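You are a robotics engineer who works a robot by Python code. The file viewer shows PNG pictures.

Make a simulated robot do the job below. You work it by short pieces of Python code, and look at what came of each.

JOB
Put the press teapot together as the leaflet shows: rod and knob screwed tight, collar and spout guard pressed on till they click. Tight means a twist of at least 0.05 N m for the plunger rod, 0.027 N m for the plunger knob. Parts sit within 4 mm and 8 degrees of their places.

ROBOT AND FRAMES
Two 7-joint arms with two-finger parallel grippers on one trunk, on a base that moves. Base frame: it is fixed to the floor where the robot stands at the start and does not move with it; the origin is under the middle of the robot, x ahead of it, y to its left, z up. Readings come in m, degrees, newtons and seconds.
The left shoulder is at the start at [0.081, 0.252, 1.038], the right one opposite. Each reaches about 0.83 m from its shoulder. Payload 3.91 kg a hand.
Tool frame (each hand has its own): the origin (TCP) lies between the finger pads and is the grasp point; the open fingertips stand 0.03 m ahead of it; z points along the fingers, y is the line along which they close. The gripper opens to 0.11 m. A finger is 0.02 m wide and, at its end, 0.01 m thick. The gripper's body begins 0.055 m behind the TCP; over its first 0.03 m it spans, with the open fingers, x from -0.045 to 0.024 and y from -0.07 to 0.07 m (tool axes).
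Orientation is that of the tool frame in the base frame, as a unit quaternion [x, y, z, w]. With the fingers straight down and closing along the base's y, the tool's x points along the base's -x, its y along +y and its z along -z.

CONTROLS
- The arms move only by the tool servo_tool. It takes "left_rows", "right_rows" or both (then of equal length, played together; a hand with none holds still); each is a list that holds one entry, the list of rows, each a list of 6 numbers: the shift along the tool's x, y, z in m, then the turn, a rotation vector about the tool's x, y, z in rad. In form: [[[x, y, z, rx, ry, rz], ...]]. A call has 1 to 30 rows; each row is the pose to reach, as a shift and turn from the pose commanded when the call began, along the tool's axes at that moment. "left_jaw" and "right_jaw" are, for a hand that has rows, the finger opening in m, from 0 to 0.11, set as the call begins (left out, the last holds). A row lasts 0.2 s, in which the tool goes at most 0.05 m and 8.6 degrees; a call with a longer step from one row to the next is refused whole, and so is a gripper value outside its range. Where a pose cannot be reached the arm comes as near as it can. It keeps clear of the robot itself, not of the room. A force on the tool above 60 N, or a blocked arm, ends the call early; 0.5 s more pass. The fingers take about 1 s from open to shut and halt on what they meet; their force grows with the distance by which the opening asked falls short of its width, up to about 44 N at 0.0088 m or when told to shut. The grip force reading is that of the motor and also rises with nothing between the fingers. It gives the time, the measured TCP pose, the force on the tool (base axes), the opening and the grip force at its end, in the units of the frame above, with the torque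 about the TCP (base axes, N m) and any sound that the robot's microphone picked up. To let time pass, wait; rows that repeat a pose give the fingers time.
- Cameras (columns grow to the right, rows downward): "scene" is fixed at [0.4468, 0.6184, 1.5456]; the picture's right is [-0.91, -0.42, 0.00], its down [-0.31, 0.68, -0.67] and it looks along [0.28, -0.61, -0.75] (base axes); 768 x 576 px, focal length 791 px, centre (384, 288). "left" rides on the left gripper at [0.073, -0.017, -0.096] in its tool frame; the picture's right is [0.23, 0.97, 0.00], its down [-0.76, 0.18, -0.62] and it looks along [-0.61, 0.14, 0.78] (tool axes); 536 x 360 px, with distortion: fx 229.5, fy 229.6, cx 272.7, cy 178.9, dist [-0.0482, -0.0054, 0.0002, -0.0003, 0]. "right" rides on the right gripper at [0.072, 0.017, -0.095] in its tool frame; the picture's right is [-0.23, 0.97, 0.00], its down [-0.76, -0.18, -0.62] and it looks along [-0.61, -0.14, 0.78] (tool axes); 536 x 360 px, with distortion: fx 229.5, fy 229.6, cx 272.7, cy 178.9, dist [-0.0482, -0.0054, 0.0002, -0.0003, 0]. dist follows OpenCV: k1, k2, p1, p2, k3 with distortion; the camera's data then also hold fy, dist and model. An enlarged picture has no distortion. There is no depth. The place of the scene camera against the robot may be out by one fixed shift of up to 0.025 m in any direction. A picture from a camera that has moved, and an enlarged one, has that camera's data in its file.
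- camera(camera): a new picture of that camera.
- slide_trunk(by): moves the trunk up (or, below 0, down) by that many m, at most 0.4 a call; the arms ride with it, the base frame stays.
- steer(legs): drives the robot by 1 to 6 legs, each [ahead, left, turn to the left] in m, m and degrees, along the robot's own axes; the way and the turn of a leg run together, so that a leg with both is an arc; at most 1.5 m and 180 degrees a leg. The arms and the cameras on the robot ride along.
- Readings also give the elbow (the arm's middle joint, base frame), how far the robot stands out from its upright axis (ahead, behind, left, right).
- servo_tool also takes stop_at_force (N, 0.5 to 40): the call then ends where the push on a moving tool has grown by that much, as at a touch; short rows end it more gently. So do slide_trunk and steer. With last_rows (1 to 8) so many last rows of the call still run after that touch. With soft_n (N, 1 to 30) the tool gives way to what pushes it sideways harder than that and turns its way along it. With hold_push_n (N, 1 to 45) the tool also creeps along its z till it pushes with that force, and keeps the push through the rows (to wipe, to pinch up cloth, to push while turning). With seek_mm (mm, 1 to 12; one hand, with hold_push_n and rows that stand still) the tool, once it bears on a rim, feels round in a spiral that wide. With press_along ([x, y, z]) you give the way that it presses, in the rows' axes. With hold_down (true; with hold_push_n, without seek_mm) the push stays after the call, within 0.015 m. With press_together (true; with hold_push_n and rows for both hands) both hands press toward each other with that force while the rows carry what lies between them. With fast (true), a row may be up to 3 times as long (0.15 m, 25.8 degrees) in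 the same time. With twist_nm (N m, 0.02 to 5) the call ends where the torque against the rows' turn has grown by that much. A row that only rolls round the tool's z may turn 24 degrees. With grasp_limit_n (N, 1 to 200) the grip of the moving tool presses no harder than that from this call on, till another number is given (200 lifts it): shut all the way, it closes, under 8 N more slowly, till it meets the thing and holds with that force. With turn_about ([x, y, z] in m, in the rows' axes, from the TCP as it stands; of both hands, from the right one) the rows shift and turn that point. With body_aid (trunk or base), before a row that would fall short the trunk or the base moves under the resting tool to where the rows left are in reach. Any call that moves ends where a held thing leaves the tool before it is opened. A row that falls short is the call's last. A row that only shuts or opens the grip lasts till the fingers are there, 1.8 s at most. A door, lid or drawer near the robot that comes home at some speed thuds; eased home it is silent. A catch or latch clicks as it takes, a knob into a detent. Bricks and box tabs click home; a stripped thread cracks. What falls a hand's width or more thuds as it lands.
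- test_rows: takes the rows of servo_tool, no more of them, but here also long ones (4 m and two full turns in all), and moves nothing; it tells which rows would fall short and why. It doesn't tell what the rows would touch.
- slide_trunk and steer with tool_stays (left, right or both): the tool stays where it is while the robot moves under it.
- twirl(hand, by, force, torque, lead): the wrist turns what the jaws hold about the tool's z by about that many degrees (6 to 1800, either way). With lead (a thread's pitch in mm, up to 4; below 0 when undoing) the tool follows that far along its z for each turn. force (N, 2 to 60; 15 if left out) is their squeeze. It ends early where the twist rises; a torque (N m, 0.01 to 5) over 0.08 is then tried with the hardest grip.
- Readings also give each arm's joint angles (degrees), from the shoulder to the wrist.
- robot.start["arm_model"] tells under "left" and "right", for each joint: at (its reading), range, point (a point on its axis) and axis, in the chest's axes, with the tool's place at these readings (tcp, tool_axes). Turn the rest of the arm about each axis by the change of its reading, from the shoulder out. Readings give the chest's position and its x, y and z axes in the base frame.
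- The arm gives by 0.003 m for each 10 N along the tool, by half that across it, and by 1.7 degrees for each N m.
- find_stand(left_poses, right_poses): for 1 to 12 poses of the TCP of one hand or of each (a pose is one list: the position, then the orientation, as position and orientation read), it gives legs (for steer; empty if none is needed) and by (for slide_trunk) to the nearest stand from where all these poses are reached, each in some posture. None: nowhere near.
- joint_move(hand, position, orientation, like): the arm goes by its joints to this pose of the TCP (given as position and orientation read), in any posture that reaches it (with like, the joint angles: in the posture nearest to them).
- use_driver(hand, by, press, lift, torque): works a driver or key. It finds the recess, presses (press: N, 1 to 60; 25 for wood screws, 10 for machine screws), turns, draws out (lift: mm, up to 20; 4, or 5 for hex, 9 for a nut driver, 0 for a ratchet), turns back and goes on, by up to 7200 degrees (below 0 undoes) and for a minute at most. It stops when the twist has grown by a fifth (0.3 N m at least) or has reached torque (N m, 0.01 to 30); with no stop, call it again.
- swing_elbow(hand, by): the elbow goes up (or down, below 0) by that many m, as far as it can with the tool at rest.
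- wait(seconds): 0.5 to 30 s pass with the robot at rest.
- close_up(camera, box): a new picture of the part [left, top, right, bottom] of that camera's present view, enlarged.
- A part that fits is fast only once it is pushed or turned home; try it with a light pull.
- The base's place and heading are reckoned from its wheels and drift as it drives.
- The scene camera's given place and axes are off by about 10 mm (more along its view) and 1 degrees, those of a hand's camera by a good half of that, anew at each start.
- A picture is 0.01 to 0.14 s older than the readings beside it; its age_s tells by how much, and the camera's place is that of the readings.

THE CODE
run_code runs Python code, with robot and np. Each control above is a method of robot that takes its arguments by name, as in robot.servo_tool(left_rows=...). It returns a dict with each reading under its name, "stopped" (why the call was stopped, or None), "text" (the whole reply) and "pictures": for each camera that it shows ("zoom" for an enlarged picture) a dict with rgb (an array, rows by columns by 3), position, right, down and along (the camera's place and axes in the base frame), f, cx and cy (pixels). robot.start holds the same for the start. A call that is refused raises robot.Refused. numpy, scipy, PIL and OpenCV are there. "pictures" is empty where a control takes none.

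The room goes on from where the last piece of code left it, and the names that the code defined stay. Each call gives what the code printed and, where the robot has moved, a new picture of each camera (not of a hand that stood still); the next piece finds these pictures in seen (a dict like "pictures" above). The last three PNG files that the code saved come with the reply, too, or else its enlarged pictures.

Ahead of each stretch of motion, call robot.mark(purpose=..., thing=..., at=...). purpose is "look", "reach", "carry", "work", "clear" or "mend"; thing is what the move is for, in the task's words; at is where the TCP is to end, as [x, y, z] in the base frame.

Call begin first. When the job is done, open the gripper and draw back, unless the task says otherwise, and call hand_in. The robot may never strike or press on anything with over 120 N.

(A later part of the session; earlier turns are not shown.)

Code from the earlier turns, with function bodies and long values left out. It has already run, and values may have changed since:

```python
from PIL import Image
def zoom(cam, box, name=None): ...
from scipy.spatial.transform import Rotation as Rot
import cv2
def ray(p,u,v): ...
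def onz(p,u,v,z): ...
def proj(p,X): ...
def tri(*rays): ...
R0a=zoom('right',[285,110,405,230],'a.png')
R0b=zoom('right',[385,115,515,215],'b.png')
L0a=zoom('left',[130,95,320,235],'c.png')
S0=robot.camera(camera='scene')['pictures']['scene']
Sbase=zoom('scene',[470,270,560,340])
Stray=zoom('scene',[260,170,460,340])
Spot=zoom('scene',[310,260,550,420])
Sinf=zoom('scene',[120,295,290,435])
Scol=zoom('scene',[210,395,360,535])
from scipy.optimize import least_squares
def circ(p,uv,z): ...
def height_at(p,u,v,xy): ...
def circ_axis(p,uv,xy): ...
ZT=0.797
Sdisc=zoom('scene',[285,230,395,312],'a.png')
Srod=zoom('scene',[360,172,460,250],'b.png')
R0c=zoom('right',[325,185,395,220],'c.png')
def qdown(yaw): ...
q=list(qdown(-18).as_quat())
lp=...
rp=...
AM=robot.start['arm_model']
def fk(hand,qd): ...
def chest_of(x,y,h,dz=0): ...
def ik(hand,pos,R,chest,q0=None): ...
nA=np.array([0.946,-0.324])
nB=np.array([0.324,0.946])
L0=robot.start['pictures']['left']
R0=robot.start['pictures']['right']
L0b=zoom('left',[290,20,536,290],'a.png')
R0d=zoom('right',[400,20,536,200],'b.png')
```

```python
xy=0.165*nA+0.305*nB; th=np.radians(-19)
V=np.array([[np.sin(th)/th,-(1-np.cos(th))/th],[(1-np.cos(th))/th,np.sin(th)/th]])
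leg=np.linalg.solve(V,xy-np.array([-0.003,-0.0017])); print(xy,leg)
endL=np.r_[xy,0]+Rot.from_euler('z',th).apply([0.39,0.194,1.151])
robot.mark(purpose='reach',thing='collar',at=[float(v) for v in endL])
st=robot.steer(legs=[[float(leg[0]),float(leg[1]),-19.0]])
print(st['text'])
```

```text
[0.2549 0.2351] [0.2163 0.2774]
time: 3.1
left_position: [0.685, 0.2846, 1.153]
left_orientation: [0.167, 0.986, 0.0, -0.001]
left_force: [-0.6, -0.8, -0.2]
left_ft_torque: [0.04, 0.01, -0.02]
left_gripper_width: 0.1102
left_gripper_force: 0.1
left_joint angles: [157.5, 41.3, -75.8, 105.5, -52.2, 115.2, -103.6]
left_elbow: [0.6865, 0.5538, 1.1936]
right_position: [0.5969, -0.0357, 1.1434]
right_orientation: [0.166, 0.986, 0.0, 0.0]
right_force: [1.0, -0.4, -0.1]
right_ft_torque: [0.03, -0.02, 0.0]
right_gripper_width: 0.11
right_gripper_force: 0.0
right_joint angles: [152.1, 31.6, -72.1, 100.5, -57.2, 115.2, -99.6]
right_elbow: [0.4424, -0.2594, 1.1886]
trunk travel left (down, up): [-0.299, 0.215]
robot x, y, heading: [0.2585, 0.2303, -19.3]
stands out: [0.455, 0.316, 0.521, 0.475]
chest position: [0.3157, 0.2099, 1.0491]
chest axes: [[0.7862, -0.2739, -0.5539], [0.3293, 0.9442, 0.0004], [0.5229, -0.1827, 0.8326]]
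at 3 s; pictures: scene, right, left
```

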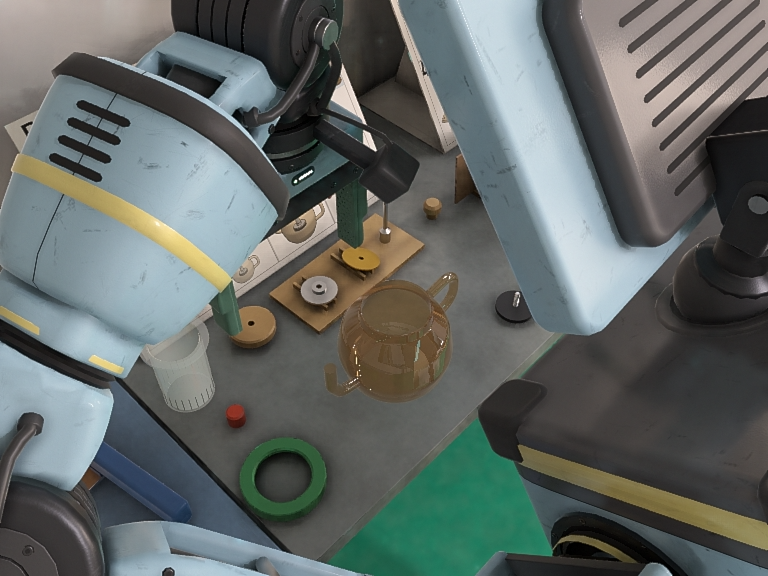

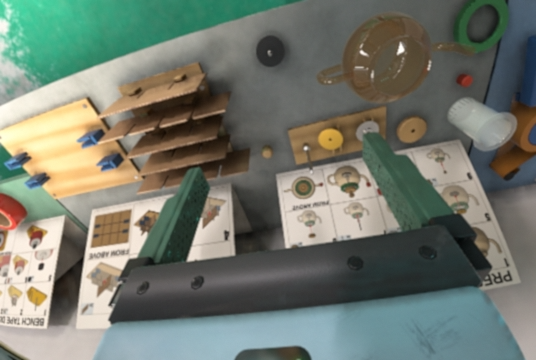

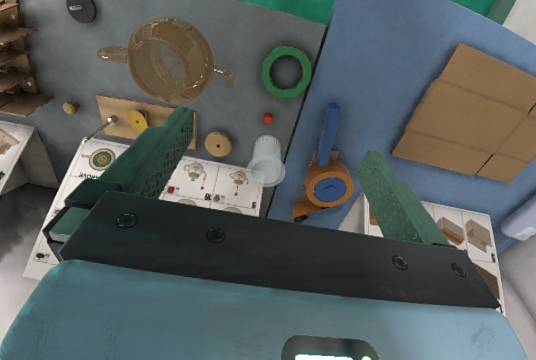

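```python
print({k:v for k,v in st.items() if k.endswith('position') or k.endswith('orientation')})
L1=seen['left'];R1=seen['right'];S1=seen['scene']
L1a=zoom('left',[45,0,165,80]);L1b=zoom('left',[50,70,170,150]);L1c=zoom('left',[110,10,250,105]);L1d=zoom('left',[205,35,345,130]);L1e=zoom('left',[190,105,320,192])
R1a=zoom('right',[235,25,355,105]);R1b=zoom('right',[255,95,390,185]);R1c=zoom('right',[315,5,465,105]);R1d=zoom('right',[400,0,536,91]);R1e=zoom('right',[390,65,530,159])
print({k:v for k,v in L1a.items() if k!='rgb'});print({k:v for k,v in L1.items() if k!='rgb'})
def tile(ps,name,cols=2):
    ims=[p['rgb'] if isinstance(p,dict) else p for p in ps]
    h=max(i.shape[0] for i in ims);w=max(i.shape[1] for i in ims)
    h=max(h,360)
    rows=(len(ims)+cols-1)//cols
    T=np.zeros((rows*h,cols*w,3),np.uint8)
    for k,i in enumerate(ims): T[(k//cols)*h:(k//cols)*h+i.shape[0],(k%cols)*w:(k%cols)*w+i.shape[1]]=i
    Image.fromarray(T).save(name)
tile([L1a,L1b,L1d,L1e],'a.png');tile([R1a,R1b,R1d,R1e],'b.png');tile([L1c,R1c],'c.png')
```

```text
{'left_position': [0.685, 0.2846, 1.153], 'left_orientation': [0.167, 0.986, 0.0, -0.001], 'right_position': [0.5969, -0.0357, 1.1434], 'right_orientation': [0.166, 0.986, 0.0, 0.0], 'chest position': [0.3157, 0.2099, 1.0491]}
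{'position': array([0.6104, 0.2928, 1.2488]), 'right': array([ 0.1067,  0.9943, -0.0044]), 'down': array([ 0.7775, -0.0807,  0.6237]), 'along': array([ 0.6198, -0.07  , -0.7817]), 'f': 798.0, 'cx': 909.9, 'cy': 708.7, 'age_s': 0.126}
{'position': array([0.6104, 0.2928, 1.2488]), 'right': array([ 0.1067,  0.9943, -0.0044]), 'down': array([ 0.7775, -0.0807,  0.6237]), 'along': array([ 0.6198, -0.07  , -0.7817]), 'f': 229.5, 'cx': 272.7, 'cy': 178.9, 'fy': 229.6, 'dist': array([-0.0482, -0.0054,  0.0002, -0.0003,  0.    ]), 'model': 'radial', 'age_s': 0.126}
at 3 s; pictures: a.png, b.png, c.png
```

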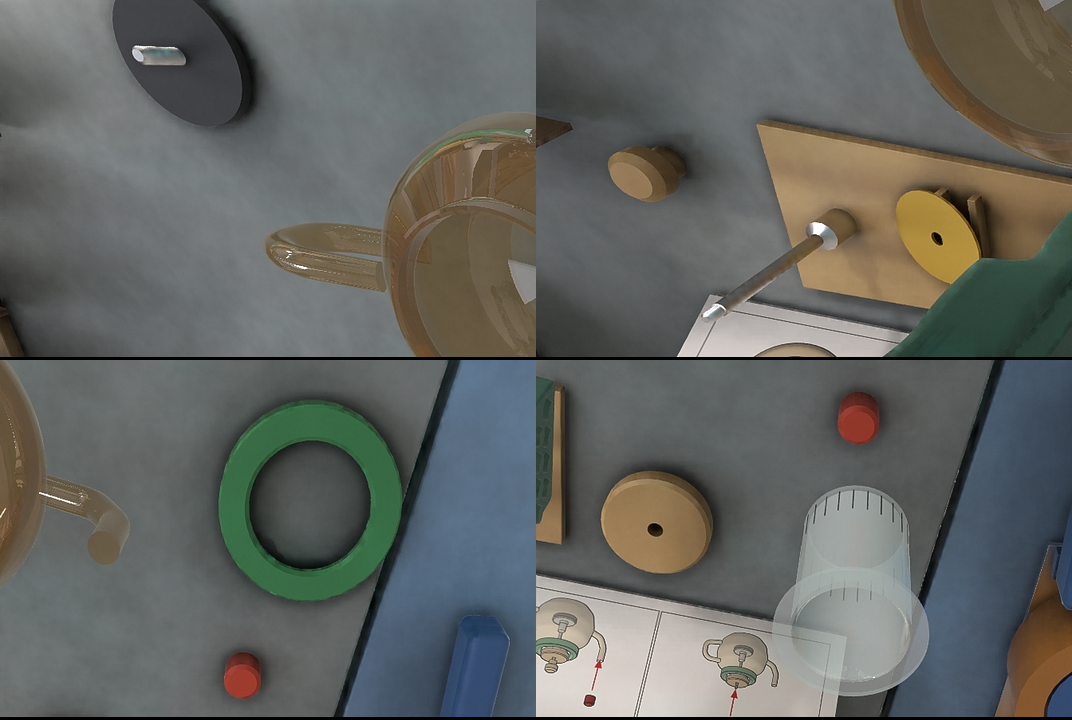

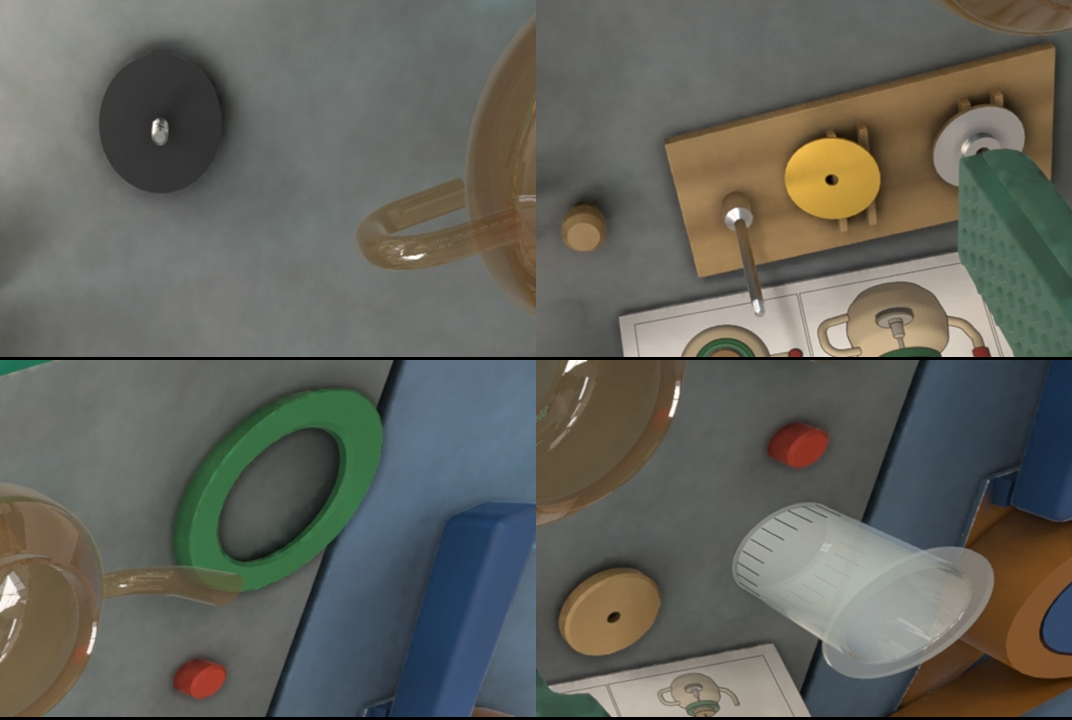

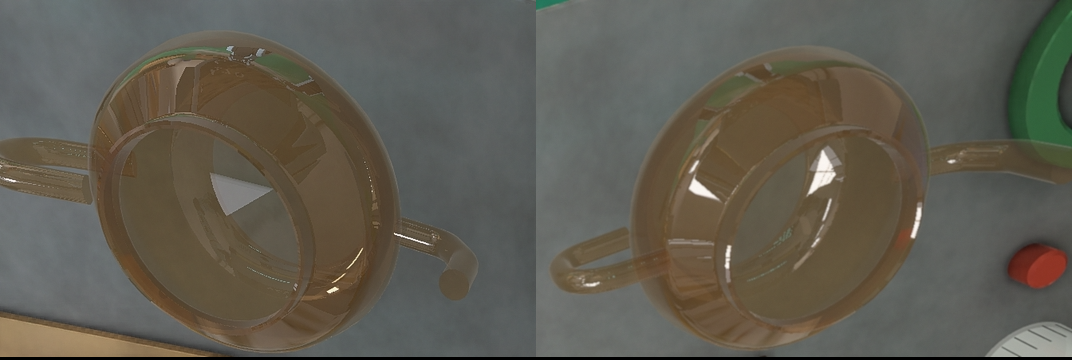

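```python
LF1=zoom('left',[90,95,240,215]);LF2=zoom('left',[325,140,475,250])
RF1=zoom('right',[110,160,260,270]);RF2=zoom('right',[330,125,490,240])
def up(p,s=2): return cv2.resize(p['rgb'],None,fx=s,fy=s,interpolation=cv2.INTER_CUBIC)
tile([LF1,LF2,RF1,RF2],'a.png')
LF1t=zoom('left',[155,100,225,147]);LF2t=zoom('left',[335,143,405,190])
RF1t=zoom('right',[165,160,235,207]);RF2t=zoom('right',[340,125,410,172])
tile([LF1t,LF2t,RF1t,RF2t],'b.png')
SF=zoom('scene',[200,170,400,345],'c.png')
```

```text
at 3 s; pictures: a.png, b.png, c.png
```

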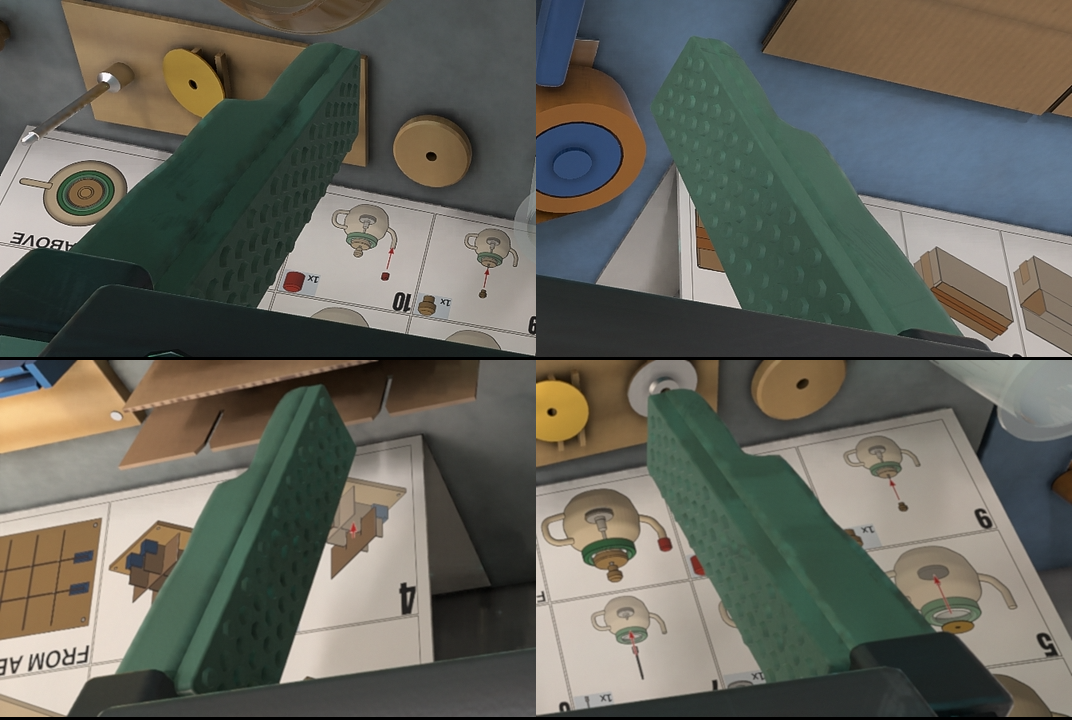

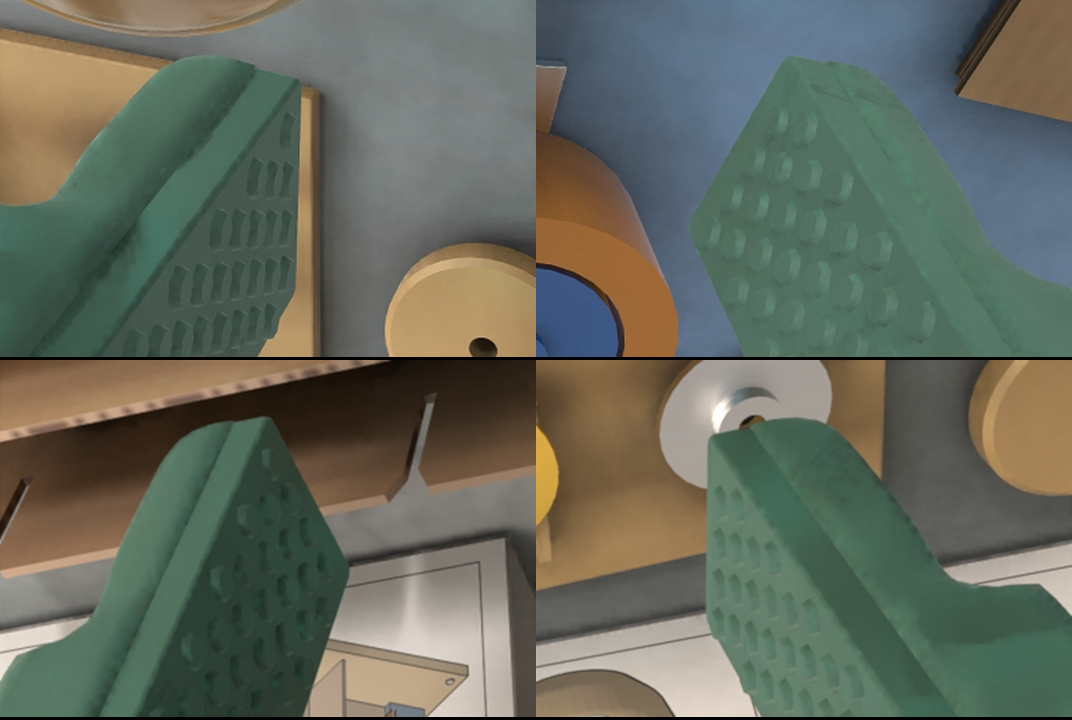

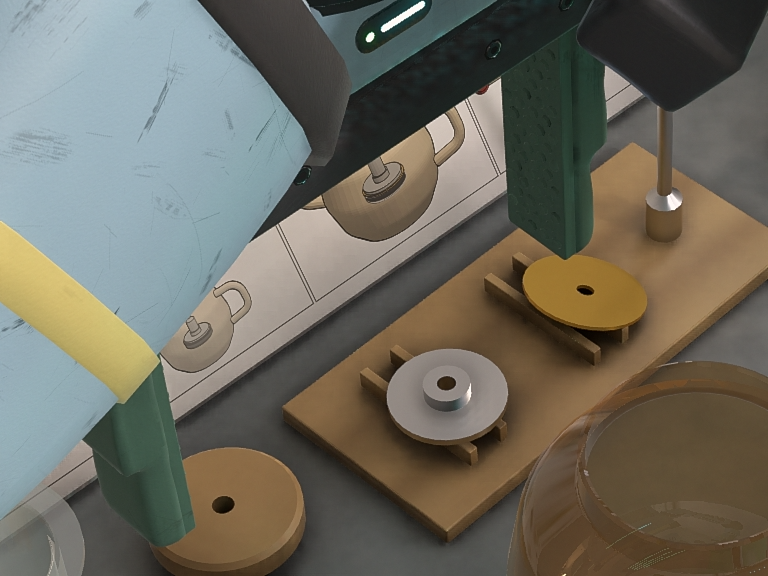

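```python
def camR(p):
    M=np.array([p['right'],p['down'],p['along']],float).T
    U,_,Vt=np.linalg.svd(M); return U@Vt
def tag(ps,cam,ep=1):
    for p in ps: p['cam']=cam;p['ep']=ep;p['R']=camR(p)
tag([S0,S1,Sbase,Stray,Spot,Sinf,Scol,Sdisc,Srod,SF],'scene')
tag([L0,L0a],'left',0);tag([R0,R0a,R0b,R0c],'right',0)
tag([L1,L1a,L1b,L1c,L1d,L1e,LF1,LF2,LF1t,LF2t],'left');tag([R1,R1a,R1b,R1c,R1d,R1e,RF1,RF2,RF1t,RF2t],'right')
def pose(s,h): return np.array(s[h+'_position'],float),Rot.from_quat(s[h+'_orientation']).as_matrix()
MS={'left':[],'right':[]}
def addmount(s,h,p):
    t,R=pose(s,h); MS[h].append((R.T@(p['position']-t),R.T@camR(p)))
addmount(robot.start,'left',L0);addmount(robot.start,'right',R0);addmount(st,'left',L1);addmount(st,'right',R1)
def mount(h): return np.mean([m[0] for m in MS[h]],0),Rot.from_matrix([m[1] for m in MS[h]]).mean().as_matrix()
print([(m[0]) for m in MS['left']+MS['right']])
def handpose(p):
    mt,mR=mount(p['cam']); R=p['R']@mR.T; return p['position']-R@mt,R
CAL={'scene':np.zeros(6),'left':np.zeros(6),'right':np.zeros(6),'odo':np.zeros(3),'fing':np.array([0.01,0.055,0.03])}
def fix(p,C=None):
    C=C or CAL; c=C[p['cam']]; R=p['R']; pos=p['position']+R@c[:3]; R=R@Rot.from_rotvec(c[3:]).as_matrix()
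    if p['ep']==0:
        Rz=Rot.from_euler('z',C['odo'][2]).as_matrix(); pos=Rz@pos+np.r_[C['odo'][:2],0]; R=Rz@R
    q=dict(p); q['position']=pos; q['right'],q['down'],q['along']=R.T; return q
OBS=[]  # name,pic,u,v,sigma
def ob(n,*l,s=1.5):
    for p,u,v in l: OBS.append((n,p,u,v,s))
ob('studtop',(Sbase,407,190),(R0a,263,86),(L0a,73,80),(L1a,138,54),(R1a,160,137))
ob('basetop',(Sbase,387,291),(R1a,160,123))
ob('meshhole',(Sdisc,532,198),(R0c,214,183),(L0a,116,257),(L1b,401,239),(R1b,295.5,180))
ob('spiraltop',(Sdisc,237,395),(R0c,435,211))
ob('collar',(Scol,375,330),(R0b,378,165),(L0a,423,264),(L1d,310,147))
ob('guard',(Scol,179,67),(R0b,281,271),(L1d,242,321),(L1e,323,64.5),(R1e,272,87),(R1d,209,320))
ob('spout',(Spot,65,379),(R0b,350,261),(L1d,104,187.5),(L1c,454,285))
ob('lid',(Sinf,573.5,116.5),(L1e,119,169),(R1e,77.5,257),(LF1t,483,348))
ob('knob',(Srod,551,223),(L1b,95,181),(R1b,49,235))
ob('rodtop',(Srod,205,69),(L1b,171,316),(R1b,223,312))
ob('trayC',(Srod,492,535),(L1b,221,123),(R1b,130,145))
ob('trayD',(Srod,131,305),(L1b,267,287),(R1b,164,277))
ob('trayB',(Stray,247,546),(R1b,519,48),(LF1t,318,95))
ob('leafR',(Srod,252,128),(L1b,174,295),(R1b,83,317),(R0a,125,314))
FOBS=[] # sx,sy,pic,u,v,handpic
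for p,sy,a,b in [(LF1t,-1,(299,80),(294,292)),(LF2t,1,(254,56),(153,230)),(RF1t,-1,(269,57),(349,210)),(RF2t,1,(173,76),(170,253))]:
    FOBS+= [(1,sy,p,*a,p),(-1,sy,p,*b,p)]
FOBS+=[(1,-1,SF,566,259,L1),(-1,-1,SF,509,218,L1)]
PT={}
def BA(verbose=True):
    global CAL
    names=sorted({o[0] for o in OBS})
    for n in names:
        if n not in PT: PT[n]=tri(*[ray(fix(o[1]),o[2],o[3]) for o in OBS if o[0]==n])[0]
    x0=np.r_[CAL['scene'],CAL['left'],CAL['right'],CAL['odo'],CAL['fing'],np.concatenate([PT[n] for n in names])]
    hp=[handpose(o[5]) for o in FOBS]
    def un(x): return {'scene':x[:6],'left':x[6:12],'right':x[12:18],'odo':x[18:21],'fing':x[21:24]},dict(zip(names,x[24:].reshape(-1,3)))
    def f(x):
        C,P=un(x); cache={}
        def fx(p):
            if id(p) not in cache: cache[id(p)]=fix(p,C)
            return cache[id(p)]
        r=[(proj(fx(p),P[n])[0]-(u,v))/s for n,p,u,v,s in OBS]
        for (sx,sy,p,u,v,h),(t,R) in zip(FOBS,hp):
            r.append((proj(fx(p),t+R@(C['fing']*[sx,sy,1]))[0]-(u,v))/3)
        r+=[C['scene'][:3]/0.02,C['scene'][3:]/0.02,C['left'][:3]/0.006,C['left'][3:]/0.012,C['right'][:3]/0.006,C['right'][3:]/0.012,C['odo']/[0.005,0.005,0.01],(C['fing']-[0.01,0.055,0.03])/[0.002,0.0004,0.001]]
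        return np.concatenate(r)
    s=least_squares(f,x0,x_scale=0.001,loss='soft_l1',f_scale=2)
    CAL,P=un(s.x);PT.update(P)
    sd=np.sqrt(np.diag(np.linalg.inv(s.jac.T@s.jac))); Cs,Ps=un(sd)
    if verbose:
        for k in CAL: print(k,CAL[k],Cs[k])
        for k in P: print(k,P[k],Ps[k])
        res=s.fun[:2*(len(OBS)+len(FOBS))].reshape(-1,2)
        print('rms',res.std())
        for o,r in zip(OBS+[(f'f{o[0]}{o[1]}',o[2]) for o in FOBS],res):
            if np.linalg.norm(r)>1.8: print('  big',o[0],o[1]['cam'],o[1]['ep'],r)
BA()
```

```text
[array([ 0.0724, -0.0168, -0.0965]), array([ 0.0733, -0.0169, -0.0956]), array([ 0.0737,  0.0169, -0.094 ]), array([ 0.073 ,  0.0171, -0.0957])]
scene [-0.0065 -0.0168 -0.0073 -0.0074 -0.0042 -0.005 ] [0.0026 0.0025 0.0034 0.0038 0.0038 0.003 ]
left [-0.0057  0.0008  0.0012 -0.0055  0.0008 -0.0128] [0.0006 0.0009 0.0013 0.004  0.0034 0.0019]
right [-0.0054 -0.008  -0.0114  0.0015  0.001   0.0037] [0.0006 0.0009 0.0013 0.0041 0.0035 0.0019]
odo [ 0.0033  0.0001 -0.0024] [0.0018 0.0021 0.0028]
fing [0.0095 0.055  0.0301] [0.0001 0.0004 0.001 ]
basetop [ 0.5766 -0.0319  0.8068] [0.0014 0.0014 0.0032]
collar [0.7206 0.2967 0.8122] [0.0017 0.0011 0.0033]
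guard [0.8049 0.254  0.8182] [0.0022 0.0012 0.0032]
knob [ 0.7356 -0.142   0.8275] [0.0021 0.0025 0.0039]
leafR [ 0.807  -0.165   0.8057] [0.0027 0.0026 0.0041]
lid [0.8538 0.1399 0.8189] [0.0025 0.0013 0.0033]
meshhole [ 0.7825 -0.0152  0.8167] [0.0021 0.0015 0.0032]
rodtop [ 0.7714 -0.0669  0.9106] [0.0017 0.0015 0.0026]
spiraltop [0.8054 0.0572 0.8245] [0.0022 0.0013 0.0032]
spout [0.704  0.2121 0.9063] [0.0013 0.0008 0.0025]
studtop [ 0.5768 -0.0326  0.8293] [0.0013 0.0013 0.0031]
trayB [0.7786 0.1091 0.8073] [0.0021 0.0013 0.0032]
trayC [ 0.7208 -0.0812  0.8076] [0.002  0.002  0.0037]
trayD [ 0.8054 -0.107   0.8089] [0.0026 0.0024 0.0039]
rms 0.5685224031395744
  big trayB scene 1 [-1.1352  1.4428]
  big trayB right 1 [ 0.3035 -2.2223]
  big trayB left 1 [-2.5074  0.8425]
at 3 s; pictures: none, as the robot has not moved
```

```python
def ring(c,r,n=(0,0,1),N=90,a0=0,a1=360):
    n=np.array(n,float);n/=np.linalg.norm(n); e1=np.cross([0,1,0],n);e1/=np.linalg.norm(e1);e2=np.cross(n,e1)
    t=np.radians(np.linspace(a0,a1,N,endpoint=(a1-a0<360)))
    return np.array(c)+r*(np.outer(np.cos(t),e1)+np.outer(np.sin(t),e2))
def fitring(views,c0,r0,tilt=False,z=None,r=None,n0=(0,0,1)):
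    rs=[ray(fix(p),u,v) for p,uv in views for u,v in uv]; O=np.array([a for a,b in rs]);D=np.array([b for a,b in rs])
    def un(x):
        c=np.array([x[0],x[1],x[2] if z is None else z]); n=np.array([x[4],x[5],1.]) if tilt else np.array(n0,float)
        return c,(x[3] if r is None else r),n/np.linalg.norm(n)
    x0=np.r_[c0,r0,n0[0]/n0[2],n0[1]/n0[2]]
    def f(x):
        c,rr,n=un(x); t=((c-O)@n)/(D@n); return np.r_[(np.linalg.norm(O+t[:,None]*D-c,axis=1)-rr)*1000,(x-x0)*1e-3]
    s=least_squares(f,x0,loss='soft_l1',f_scale=0.2,x_scale=0.001); c,rr,n=un(s.x)
    return c,rr,n,float(np.median(np.abs(s.fun[:-6])))
def draw(p,curves,s=1):
    im=cv2.resize(p['rgb'],None,fx=s,fy=s,interpolation=cv2.INTER_CUBIC).copy(); q=fix(p)
    cols=[(255,0,0),(0,255,255),(255,0,255),(255,255,0),(0,0,255)]
    for k,X in enumerate(curves):
        for u,v in proj(q,X):
            if abs(u)<5000 and abs(v)<5000: cv2.circle(im,(int(round((u+.5)*s-.5)),int(round((v+.5)*s-.5))),1,cols[k%5],-1)
    return im
potv=[(Spot,[(157,190),(190,122),(270,95),(350,118),(394,185),(360,248),(280,274),(200,252)]),
 (L1c,[(110,190),(130,143),(175,122),(240,148),(285,200),(302,260),(285,308),(240,328),(180,310),(130,255)]),
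 (R1c,[(190,265),(205,210),(250,155),(310,137),(360,155),(380,205),(360,265),(310,310),(250,323),(205,303)])]
cP,rP,_,e=fitring(potv,[0.672,0.118,0.913],0.038);print(cP,rP,e)
tile([draw(p,[ring(cP,rP)]) for p in (Spot,L1c,R1c)],'a.png')
u=PT['spout'][:2]-cP[:2];print('spout dist',np.linalg.norm(u),np.degrees(np.arctan2(u[1],u[0])));u/=np.linalg.norm(u);nn=np.array([u[1],-u[0],0])
for uv in [(378,135),(410,95),(448,71),(474,110)]:
    o,d=ray(fix(Spot),*uv);X=o+d*((cP-o)@nn)/(d@nn);print('handle',(X[:2]-cP[:2])@u,X[2])
tag([L0b],'left',0);tag([R0d],'right',0)
print('blue corner',tri(ray(fix(L0b),199,190),ray(fix(R0d),424,146)),'grey',tri(ray(fix(L0b),161,218),ray(fix(R0d),350,225)))
```

```text
[0.6737 0.1167 0.9132] 0.038233086082240936 0.892042926385287
spout dist 0.10006965101128312 72.41101650931397
handle -0.053620682875406445 0.8938776959888125
handle -0.07043962545449575 0.9010642785788834
handle -0.09186247615206379 0.8963471165364609
handle -0.11061034875817026 0.8598903032289994
blue corner (array([0.5798, 0.4293, 0.7761]), [0.000875966997565953, 0.0008759669975657942]) grey (array([0.6546, 0.3677, 0.7992]), [0.00029485231414916124, 0.00029485231414932105])
at 3 s; pictures: a.png
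```

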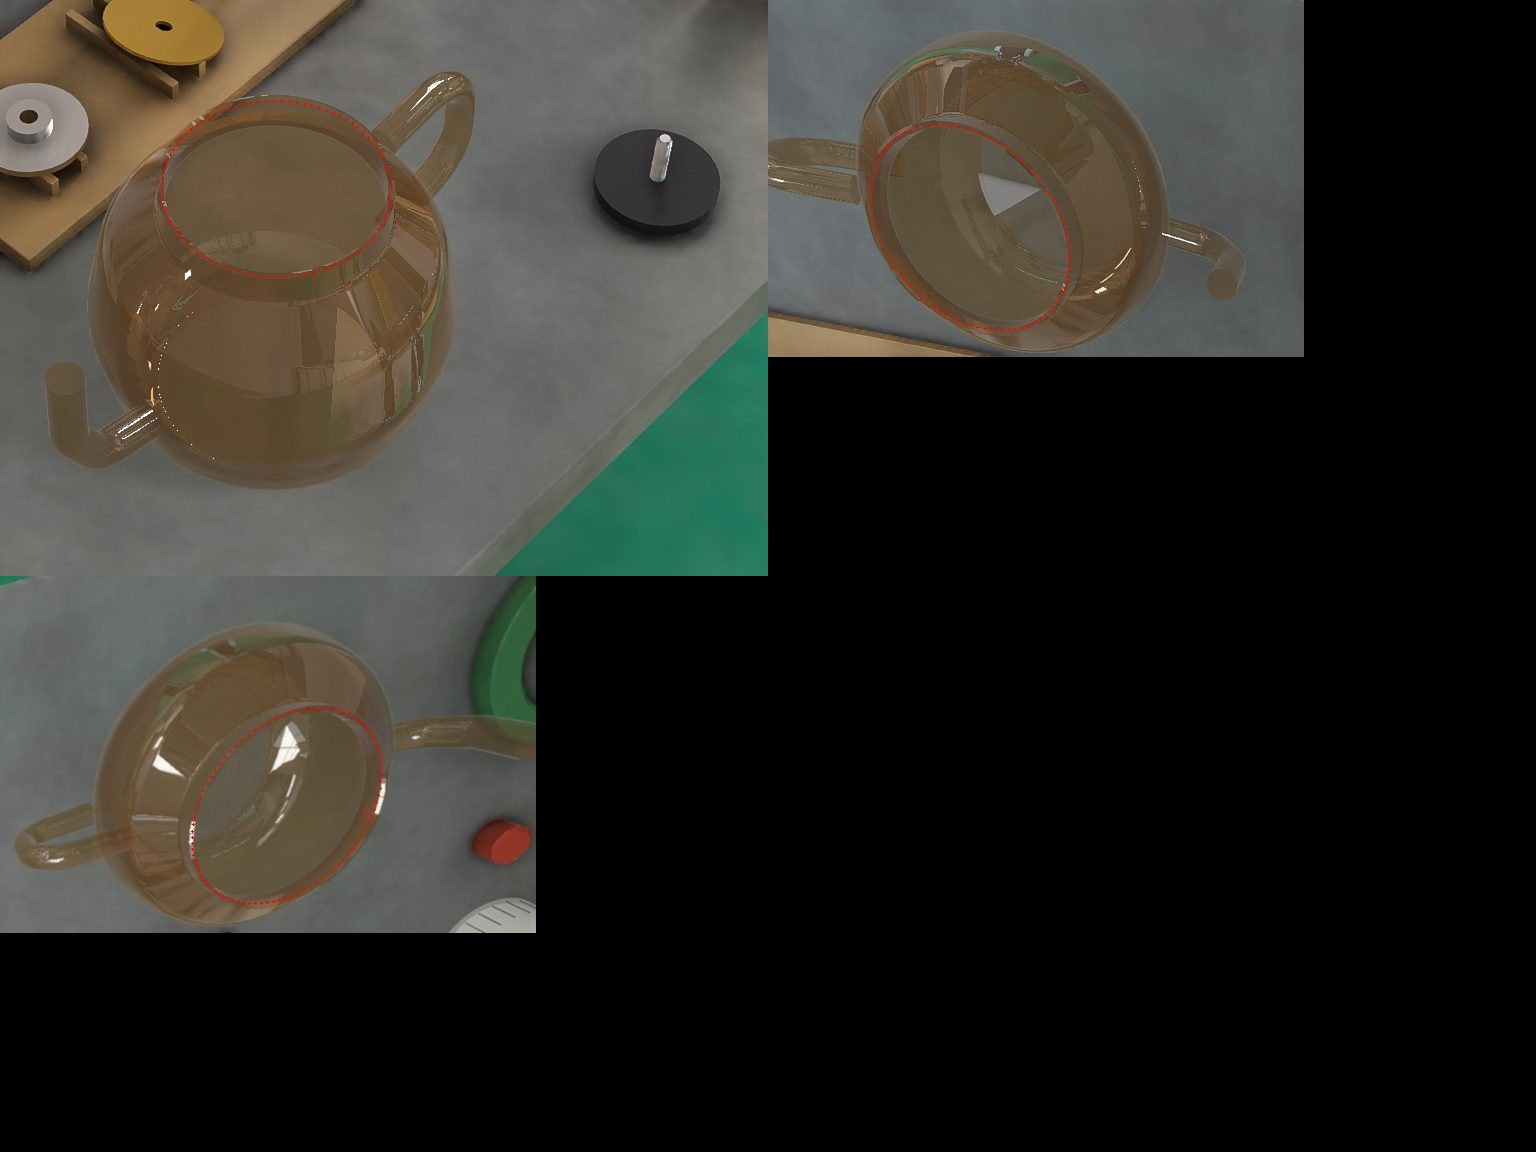

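```python
from scipy.spatial.transform import Slerp
ST=st; LOG=[]
def brief(s,hs=('left','right')):
    print('t',s['time'],'stopped:',s['stopped'])
    for h in hs:
        t,R=pose(s,h); print(' ',h,t,'yaw %.1f'%np.degrees(np.arctan2(-R[0,1],R[1,1])),'z',R[:,2].round(3),'F',s[h+'_force'],'T',s[h+'_ft_torque'],'w',s[h+'_gripper_width'],'g',s[h+'_gripper_force'],'q',s[h+'_joint angles'])
    for l in s['text'].split('\n'):
        if not l.startswith(('time','left_','right_','trunk travel','robot x','stands out','chest')): print('  >',l)
def Rd(yaw): return qdown(yaw).as_matrix()
def path(p0,R0_,wps,blend=0.04):
    # wps: list of (pos,R); dense path with rounded corners
    P=[np.array(p0,float)]+[np.array(w[0],float) for w in wps]; Rs=[R0_]+[w[1] for w in wps]
    pts=[P[0]];us=[0.]
    for i in range(1,len(P)-1):
        l0=np.linalg.norm(P[i]-P[i-1])+1e-9;l1=np.linalg.norm(P[i+1]-P[i])+1e-9
        bl=wps[i-1][2] if len(wps[i-1])>2 else blend
        f0=min(bl/l0,0.5);f1=min(bl/l1,0.5)
        A=P[i]+(P[i-1]-P[i])*f0;B=P[i]+(P[i+1]-P[i])*f1
        for t in np.linspace(0,1,21):
            pts.append((1-t)**2*A+2*t*(1-t)*P[i]+t*t*B);us.append((1-t)**2*(i-f0)+2*t*(1-t)*i+t*t*(i+f1))
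    pts.append(P[-1]);us.append(len(P)-1.)
    pts=np.array(pts);us=np.array(us); sl=Slerp(np.arange(len(P)),Rot.from_matrix(Rs)); RR=sl(us)
    d=np.hypot(np.linalg.norm(np.diff(pts,axis=0),axis=1),(RR[:-1].inv()*RR[1:]).magnitude()*0.30)+1e-9
    s=np.r_[0,np.cumsum(d)]
    def at(fr):
        x=fr*s[-1]; return np.array([np.interp(x,s,pts[:,k]) for k in range(3)]),sl(np.clip(np.interp(x,s,us),0,len(P)-1)).as_matrix()
    return at,s[-1]
def profile(n):
    k=max(1,min(4,n//2)); w=np.array([min(1,(i+0.6)/k,(n-i-0.5)/k) for i in range(n)]); return np.cumsum(w)/w.sum()
def plan(spec,v=0.2,n=None):
    ps={h:path(*pose(ST,h),w) for h,w in spec.items()}; L=max(p[1] for p in ps.values())
    if n is None:
        n=2
        while np.diff(np.r_[0,profile(n)]).max()*L>v*0.2 and n<30: n+=1
    out={}
    for h,(at,_) in ps.items():
        t0,R0_=pose(ST,h); rows=[]
        for fr in profile(n):
            p,R=at(fr); rows.append([float(x) for x in np.r_[R0_.T@(p-t0),Rot.from_matrix(R0_.T@R).as_rotvec()]])
        out[h+'_rows']=[rows]
    return out
def run(show=True,**kw):
    global ST
    s=robot.servo_tool(**kw); ST=s; LOG.append(s)
    hs=[h for h in('left','right') if h+'_rows' in kw]
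    if show: brief(s,hs)
    return s
def go(spec,v=0.2,n=None,**kw):
    rows=plan(spec,v,n)
    return run(**rows,**kw)
def test(spec): print(robot.test_rows(**plan(spec))['text'])
def mark(purpose,thing,at): robot.mark(purpose=purpose,thing=thing,at=[float(x) for x in at])
def snap(cam):
    p=robot.camera(camera=cam)['pictures'][cam]; tag([p],cam); return p
def look(cam,X,half,name=None):
    p=snap(cam); q=fix(p); H,W=p['rgb'].shape[:2]
    pts=np.array(X)+half*np.array([[1,0,0],[-1,0,0],[0,1,0],[0,-1,0],[0,0,1],[0,0,-1],[.7,.7,0],[.7,-.7,0],[-.7,.7,0],[-.7,-.7,0]])
    uv=proj(q,pts); lo=uv.min(0);hi=uv.max(0)
    box=[int(max(0,lo[0])),int(max(0,lo[1])),int(min(W,hi[0]+1)),int(min(H,hi[1]+1))]
    z=zoom(cam,box,name); tag([z],cam); return z
tgt=[0.7206,0.2967,0.885]
test({'left':[(tgt,Rd(-19))]})
mark('reach','collar',[0.7206,0.2967,0.834])
s=go({'left':[(tgt,Rd(-19))]})
```

```text
every row is in reach
t 5.7 stopped: None
  left [0.7216 0.2968 0.8848] yaw -19.2 z [-0.002  0.    -1.   ] F [0.0, 0.1, 0.4] T [0.0, 0.03, 0.02] w 0.1102 g 0.1 q [129.8, 53.4, -90.1, 126.8, -84.1, 91.6, -106.5]
  > left joints allow a turn about the tool's z of: [60.0, -280.0]
at 6 s; pictures: scene, left
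```

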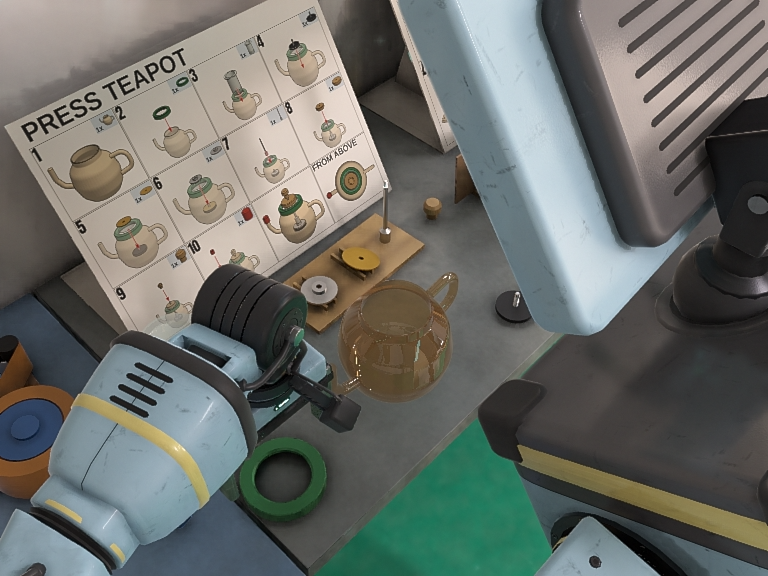

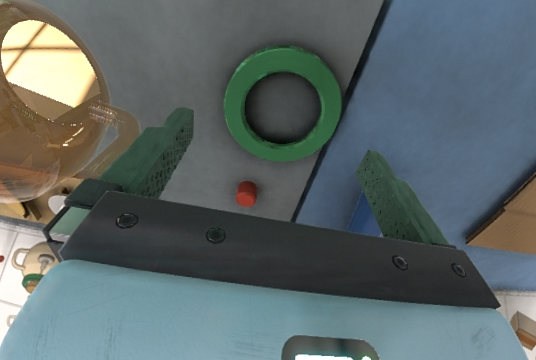

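```python
L2=snap('left');addmount(ST,'left',L2);print(MS['left'][-1][0])
L2a=look('left',PT['collar'],0.05);L2b=look('left',PT['guard'],0.03);L2c=look('left',PT['spout'],0.025);L2d=look('left',cP,0.05)
Scol2=look('scene',PT['collar'],0.05)
tile([L2a,L2b,L2c,L2d],'a.png')
for p,n in((L2a,'collar'),(L2b,'guard'),(L2c,'spout')):print(proj(fix(p),PT[n]))
```

```text
[ 0.0729 -0.0159 -0.0958]
[[265.556  210.4658]]
[[265.23   175.4041]]
[[290.0241 186.629 ]]
at 6 s; pictures: a.png
```

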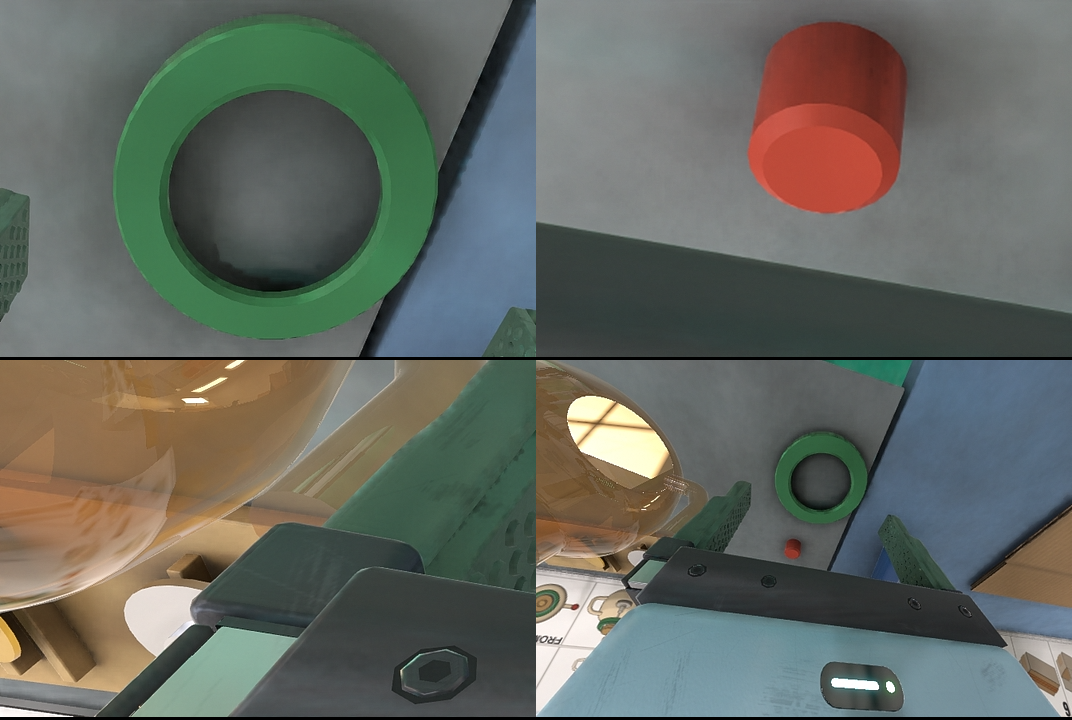

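```python
print('cmd',np.array(tgt)-pose(st,'left')[0],'read',pose(ST,'left')[0]-pose(st,'left')[0],'cam',handpose(L2)[0]-handpose(L1)[0])
from scipy.ndimage import map_coordinates,gaussian_filter
def edges(p,X,w=4,sig=1.0,thr=2.0):
    q=fix(p); uv=proj(q,X); tn=np.gradient(uv,axis=0); nrm=np.c_[tn[:,1],-tn[:,0]]; nrm/=np.linalg.norm(nrm,axis=1)[:,None]
    im=gaussian_filter(p['rgb'].astype(float),(sig,sig,0)); H,W=im.shape[:2]; ts=np.arange(-w-1,w+1.01,0.25); out=[]
    for a,nv in zip(uv,nrm):
        P=a+ts[:,None]*nv
        if P.min()<1 or P[:,0].max()>W-2 or P[:,1].max()>H-2: continue
        c=np.stack([map_coordinates(im[...,k],[P[:,1],P[:,0]],order=1) for k in range(3)],1)
        g=np.linalg.norm(c[4:]-c[:-4],axis=1); k=np.argmax(g)
        if 1<k<len(g)-2 and g[k]>thr: out.append(P[k+2])
    return np.array(out)
def rays(q,uv):
    uv=np.array(uv,float); D=np.array(q['along'])+np.outer((uv[:,0]-q['cx'])/q['f'],q['right'])+np.outer((uv[:,1]-q['cy'])/q['f'],q['down'])
    return np.array(q['position']),D/np.linalg.norm(D,axis=1)[:,None]
ROBS=[];RAD={};JIT={}
def key(p): return (p['cam'],)+tuple(np.round(p['position'],4))
def fix(p,C=None,J=None):
    C=C or CAL; J=JIT if J is None else J; c=C[p['cam']]; R=p['R']; pos=p['position']+R@c[:3]+J.get(key(p),0); R=R@Rot.from_rotvec(c[3:]).as_matrix()
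    if p['ep']==0:
        Rz=Rot.from_euler('z',C['odo'][2]).as_matrix(); pos=Rz@pos+np.r_[C['odo'][:2],0]; R=Rz@R
    q=dict(p); q['position']=pos; q['right'],q['down'],q['along']=R.T; return q
EXTRA=[]; SJ=0.0003
def BA(verbose=True):
    global CAL
    names=sorted({o[0] for o in OBS}|{o[0] for o in ROBS}); rn=sorted({o[0] for o in ROBS})
    ks=sorted({key(o[1]) for o in OBS+ROBS if o[1]['cam']!='scene'})
    for n in names:
        if n not in PT: PT[n]=tri(*[ray(fix(o[1]),o[2],o[3]) for o in OBS if o[0]==n])[0]
    x0=np.r_[CAL['scene'],CAL['left'],CAL['right'],CAL['odo'],CAL['fing'],np.concatenate([PT[n] for n in names]),[RAD[n] for n in rn],np.concatenate([JIT.get(k,np.zeros(3)) for k in ks])]
    hp=[handpose(o[5]) for o in FOBS]; i1=24+3*len(names);i2=i1+len(rn)
    def un(x): return {'scene':x[:6],'left':x[6:12],'right':x[12:18],'odo':x[18:21],'fing':x[21:24]},dict(zip(names,x[24:i1].reshape(-1,3))),dict(zip(rn,x[i1:i2])),dict(zip(ks,x[i2:].reshape(-1,3)))
    def f(x,parts=False):
        C,P,Ra,J=un(x); cache={}
        def fx(p):
            if id(p) not in cache: cache[id(p)]=fix(p,C,J)
            return cache[id(p)]
        r=[(proj(fx(p),P[n])[0]-(u,v))/s for n,p,u,v,s in OBS]
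        for (sx,sy,p,u,v,h),(t,R) in zip(FOBS,hp):
            r.append((proj(fx(p),t+J.get(key(h),0)+R@(C['fing']*[sx,sy,1]))[0]-(u,v))/3)
        for n,p,uv,s in ROBS:
            o,D=rays(fx(p),uv); t=(P[n][2]-o[2])/D[:,2]; r.append((np.linalg.norm(o+t[:,None]*D-P[n],axis=1)-Ra[n])*p['f']/t/s*np.sqrt(min(1,6/len(uv))))
        if parts: return r
        r+=[x[i2:]/SJ,C['scene'][:3]/0.02,C['scene'][3:]/0.02,C['left'][:3]/0.006,C['left'][3:]/0.012,C['right'][:3]/0.006,C['right'][3:]/0.012,C['odo']/[0.005,0.005,0.01],(C['fing']-[0.01,0.055,0.03])/[0.002,0.0004,0.001]]
        r+=[np.atleast_1d(e(P)) for e in EXTRA]
        return np.concatenate(r)
    s=least_squares(f,x0,x_scale=0.001,loss='soft_l1',f_scale=2,max_nfev=25)
    CAL,P,Ra,J=un(s.x);PT.update(P);RAD.update(Ra);JIT.update(J)
    sd=np.sqrt(np.diag(np.linalg.pinv(s.jac.T@s.jac))); Cs,Ps,_,_=un(sd)
    if verbose:
        for k in CAL: print(k,CAL[k],Cs[k])
        for k in P: print(k,P[k],Ps[k],round(Ra[k],4) if k in Ra else '')
        print('jit max',np.abs(s.x[i2:]).max())
        for o,r in zip(OBS+[(f'f{o[0]}{o[1]}',o[2]) for o in FOBS]+ROBS,f(s.x,True)):
            if np.linalg.norm(r)>2.2: print('  big',o[0],o[1]['cam'],o[1]['position'],np.linalg.norm(r).round(1))
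OBS[:]=[o for o in OBS if o[0]!='collar']
RAD['collar']=0.0315
ROBS.append(('collar',L2a,[(160,192),(278,83),(391,195),(275,307)],1.5))
ROBS.append(('collar',Scol,[(248,340),(385,216),(502,320),(370,446)],1.5))
ob('guard',(L2b,286,170))
BA()
tile([draw(p,[ring(PT['collar'],RAD['collar'])]) for p in (L2a,L1d,R1d,Scol)],'a.png')
```

```text
cmd [ 0.0356  0.0121 -0.268 ] read [ 0.0366  0.0122 -0.2682] cam [ 0.0374  0.0133 -0.2681]
scene [-0.0044 -0.0213 -0.0097 -0.0147 -0.0071 -0.0063] [0.0021 0.002  0.0021 0.0024 0.0027 0.002 ]
left [-0.0071  0.0011  0.0012 -0.0025  0.0076 -0.011 ] [0.0003 0.0007 0.0013 0.0026 0.0019 0.0017]
right [-0.0059 -0.0072 -0.0112  0.0067  0.0038  0.0041] [0.0005 0.0008 0.0013 0.003  0.0025 0.0016]
odo [ 0.0033 -0.001  -0.0014] [0.0013 0.0023 0.003 ]
fing [0.0094 0.055  0.0301] [0.0001 0.0004 0.001 ]
basetop [ 0.5762 -0.0308  0.8041] [0.001  0.0012 0.0022] 
collar [0.72   0.299  0.8121] [0.001  0.0005 0.002 ] 0.0322
guard [0.8047 0.2565 0.8169] [0.0015 0.0006 0.0019] 
knob [ 0.7365 -0.1417  0.823 ] [0.0016 0.0019 0.0025] 
leafR [ 0.8081 -0.1642  0.8011] [0.0019 0.0019 0.0025] 
lid [0.8539 0.1421 0.8167] [0.0017 0.001  0.0022] 
meshhole [ 0.7829 -0.0136  0.8136] [0.0014 0.0011 0.002 ] 
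rodtop [ 0.7721 -0.0661  0.9076] [0.0013 0.0012 0.0019] 
spiraltop [0.8057 0.059  0.8219] [0.0014 0.001  0.0019] 
spout [0.7036 0.2135 0.9054] [0.0009 0.0006 0.0018] 
studtop [ 0.5765 -0.0316  0.8266] [0.001 0.001 0.002] 
trayB [0.7785 0.1112 0.8052] [0.0014 0.001  0.0022] 
trayC [ 0.7212 -0.0803  0.8038] [0.0014 0.0015 0.0024] 
trayD [ 0.8064 -0.1061  0.8046] [0.0018 0.0018 0.0025] 
jit max 0.00024442612247401564
  big trayB right [0.5335 0.0044 1.2391] 2.4
  big trayB left [0.6104 0.2928 1.2488] 2.3
at 6 s; pictures: a.png
```

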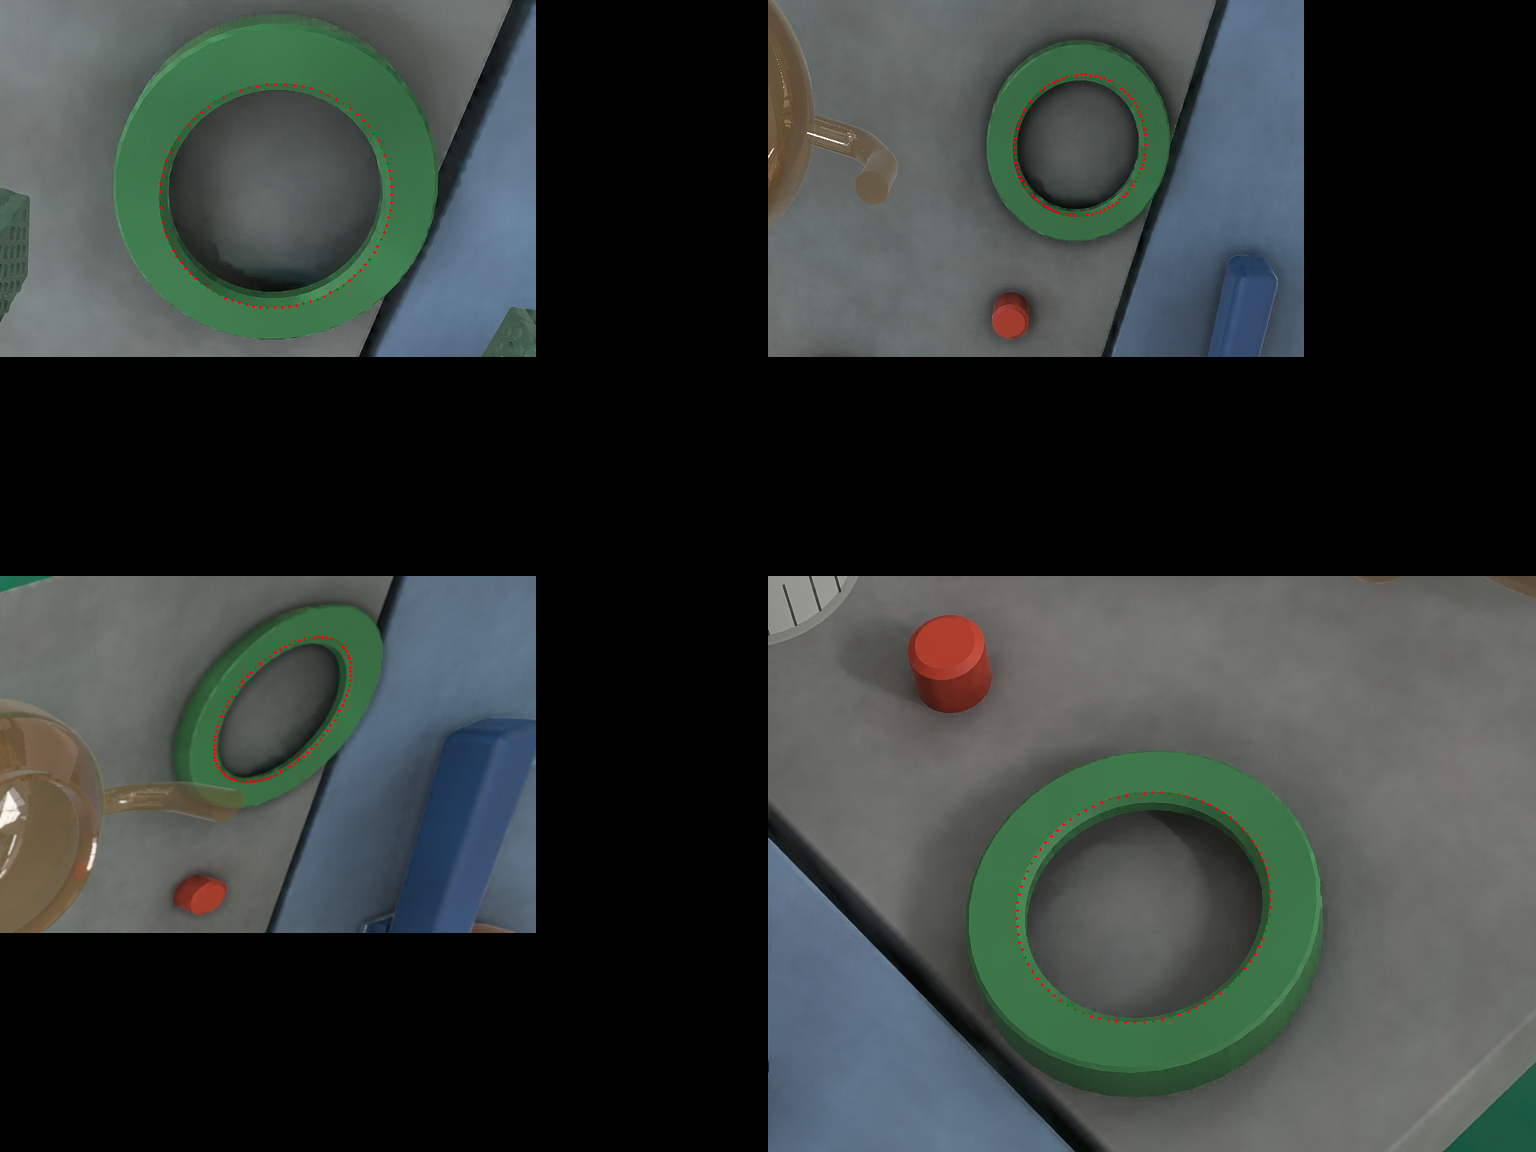

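```python
def grip(h,w,lim=None,n=1,**kw):
    a={h+'_rows':[[[0.]*6]*n],h+'_jaw':w}
    if lim: a['grasp_limit_n']=lim
    return run(**a,**kw)
tgt=[0.7200,0.2990,0.8305]
mark('reach','collar',tgt)
s=go({'left':[(tgt,Rd(-19))]},v=0.08)
if abs(s['left_force'][2])<3 and not s['stopped']:
    s=grip('left',0.0,lim=35)
```

```text
t 7.2 stopped: None
  left [0.719  0.2985 0.8312] yaw -18.8 z [-0.002  0.    -1.   ] F [0.5, -1.0, 0.2] T [0.05, 0.0, -0.05] w 0.1102 g 0.1 q [124.9, 53.8, -95.0, 127.8, -91.8, 86.3, -105.5]
  > left joints allow a turn about the tool's z of: [60.0, -270.0]
t 8.3 stopped: None
  left [0.7189 0.2985 0.8311] yaw -18.8 z [ 0.  0. -1.] F [0.0, -0.4, 0.1] T [0.01, -0.01, -0.04] w 0.0893 g 33.0 q [124.9, 53.8, -95.0, 127.8, -91.9, 86.4, -105.5]
  > left joints allow a turn about the tool's z of: [60.0, -270.0]
at 8 s; pictures: scene, left
```

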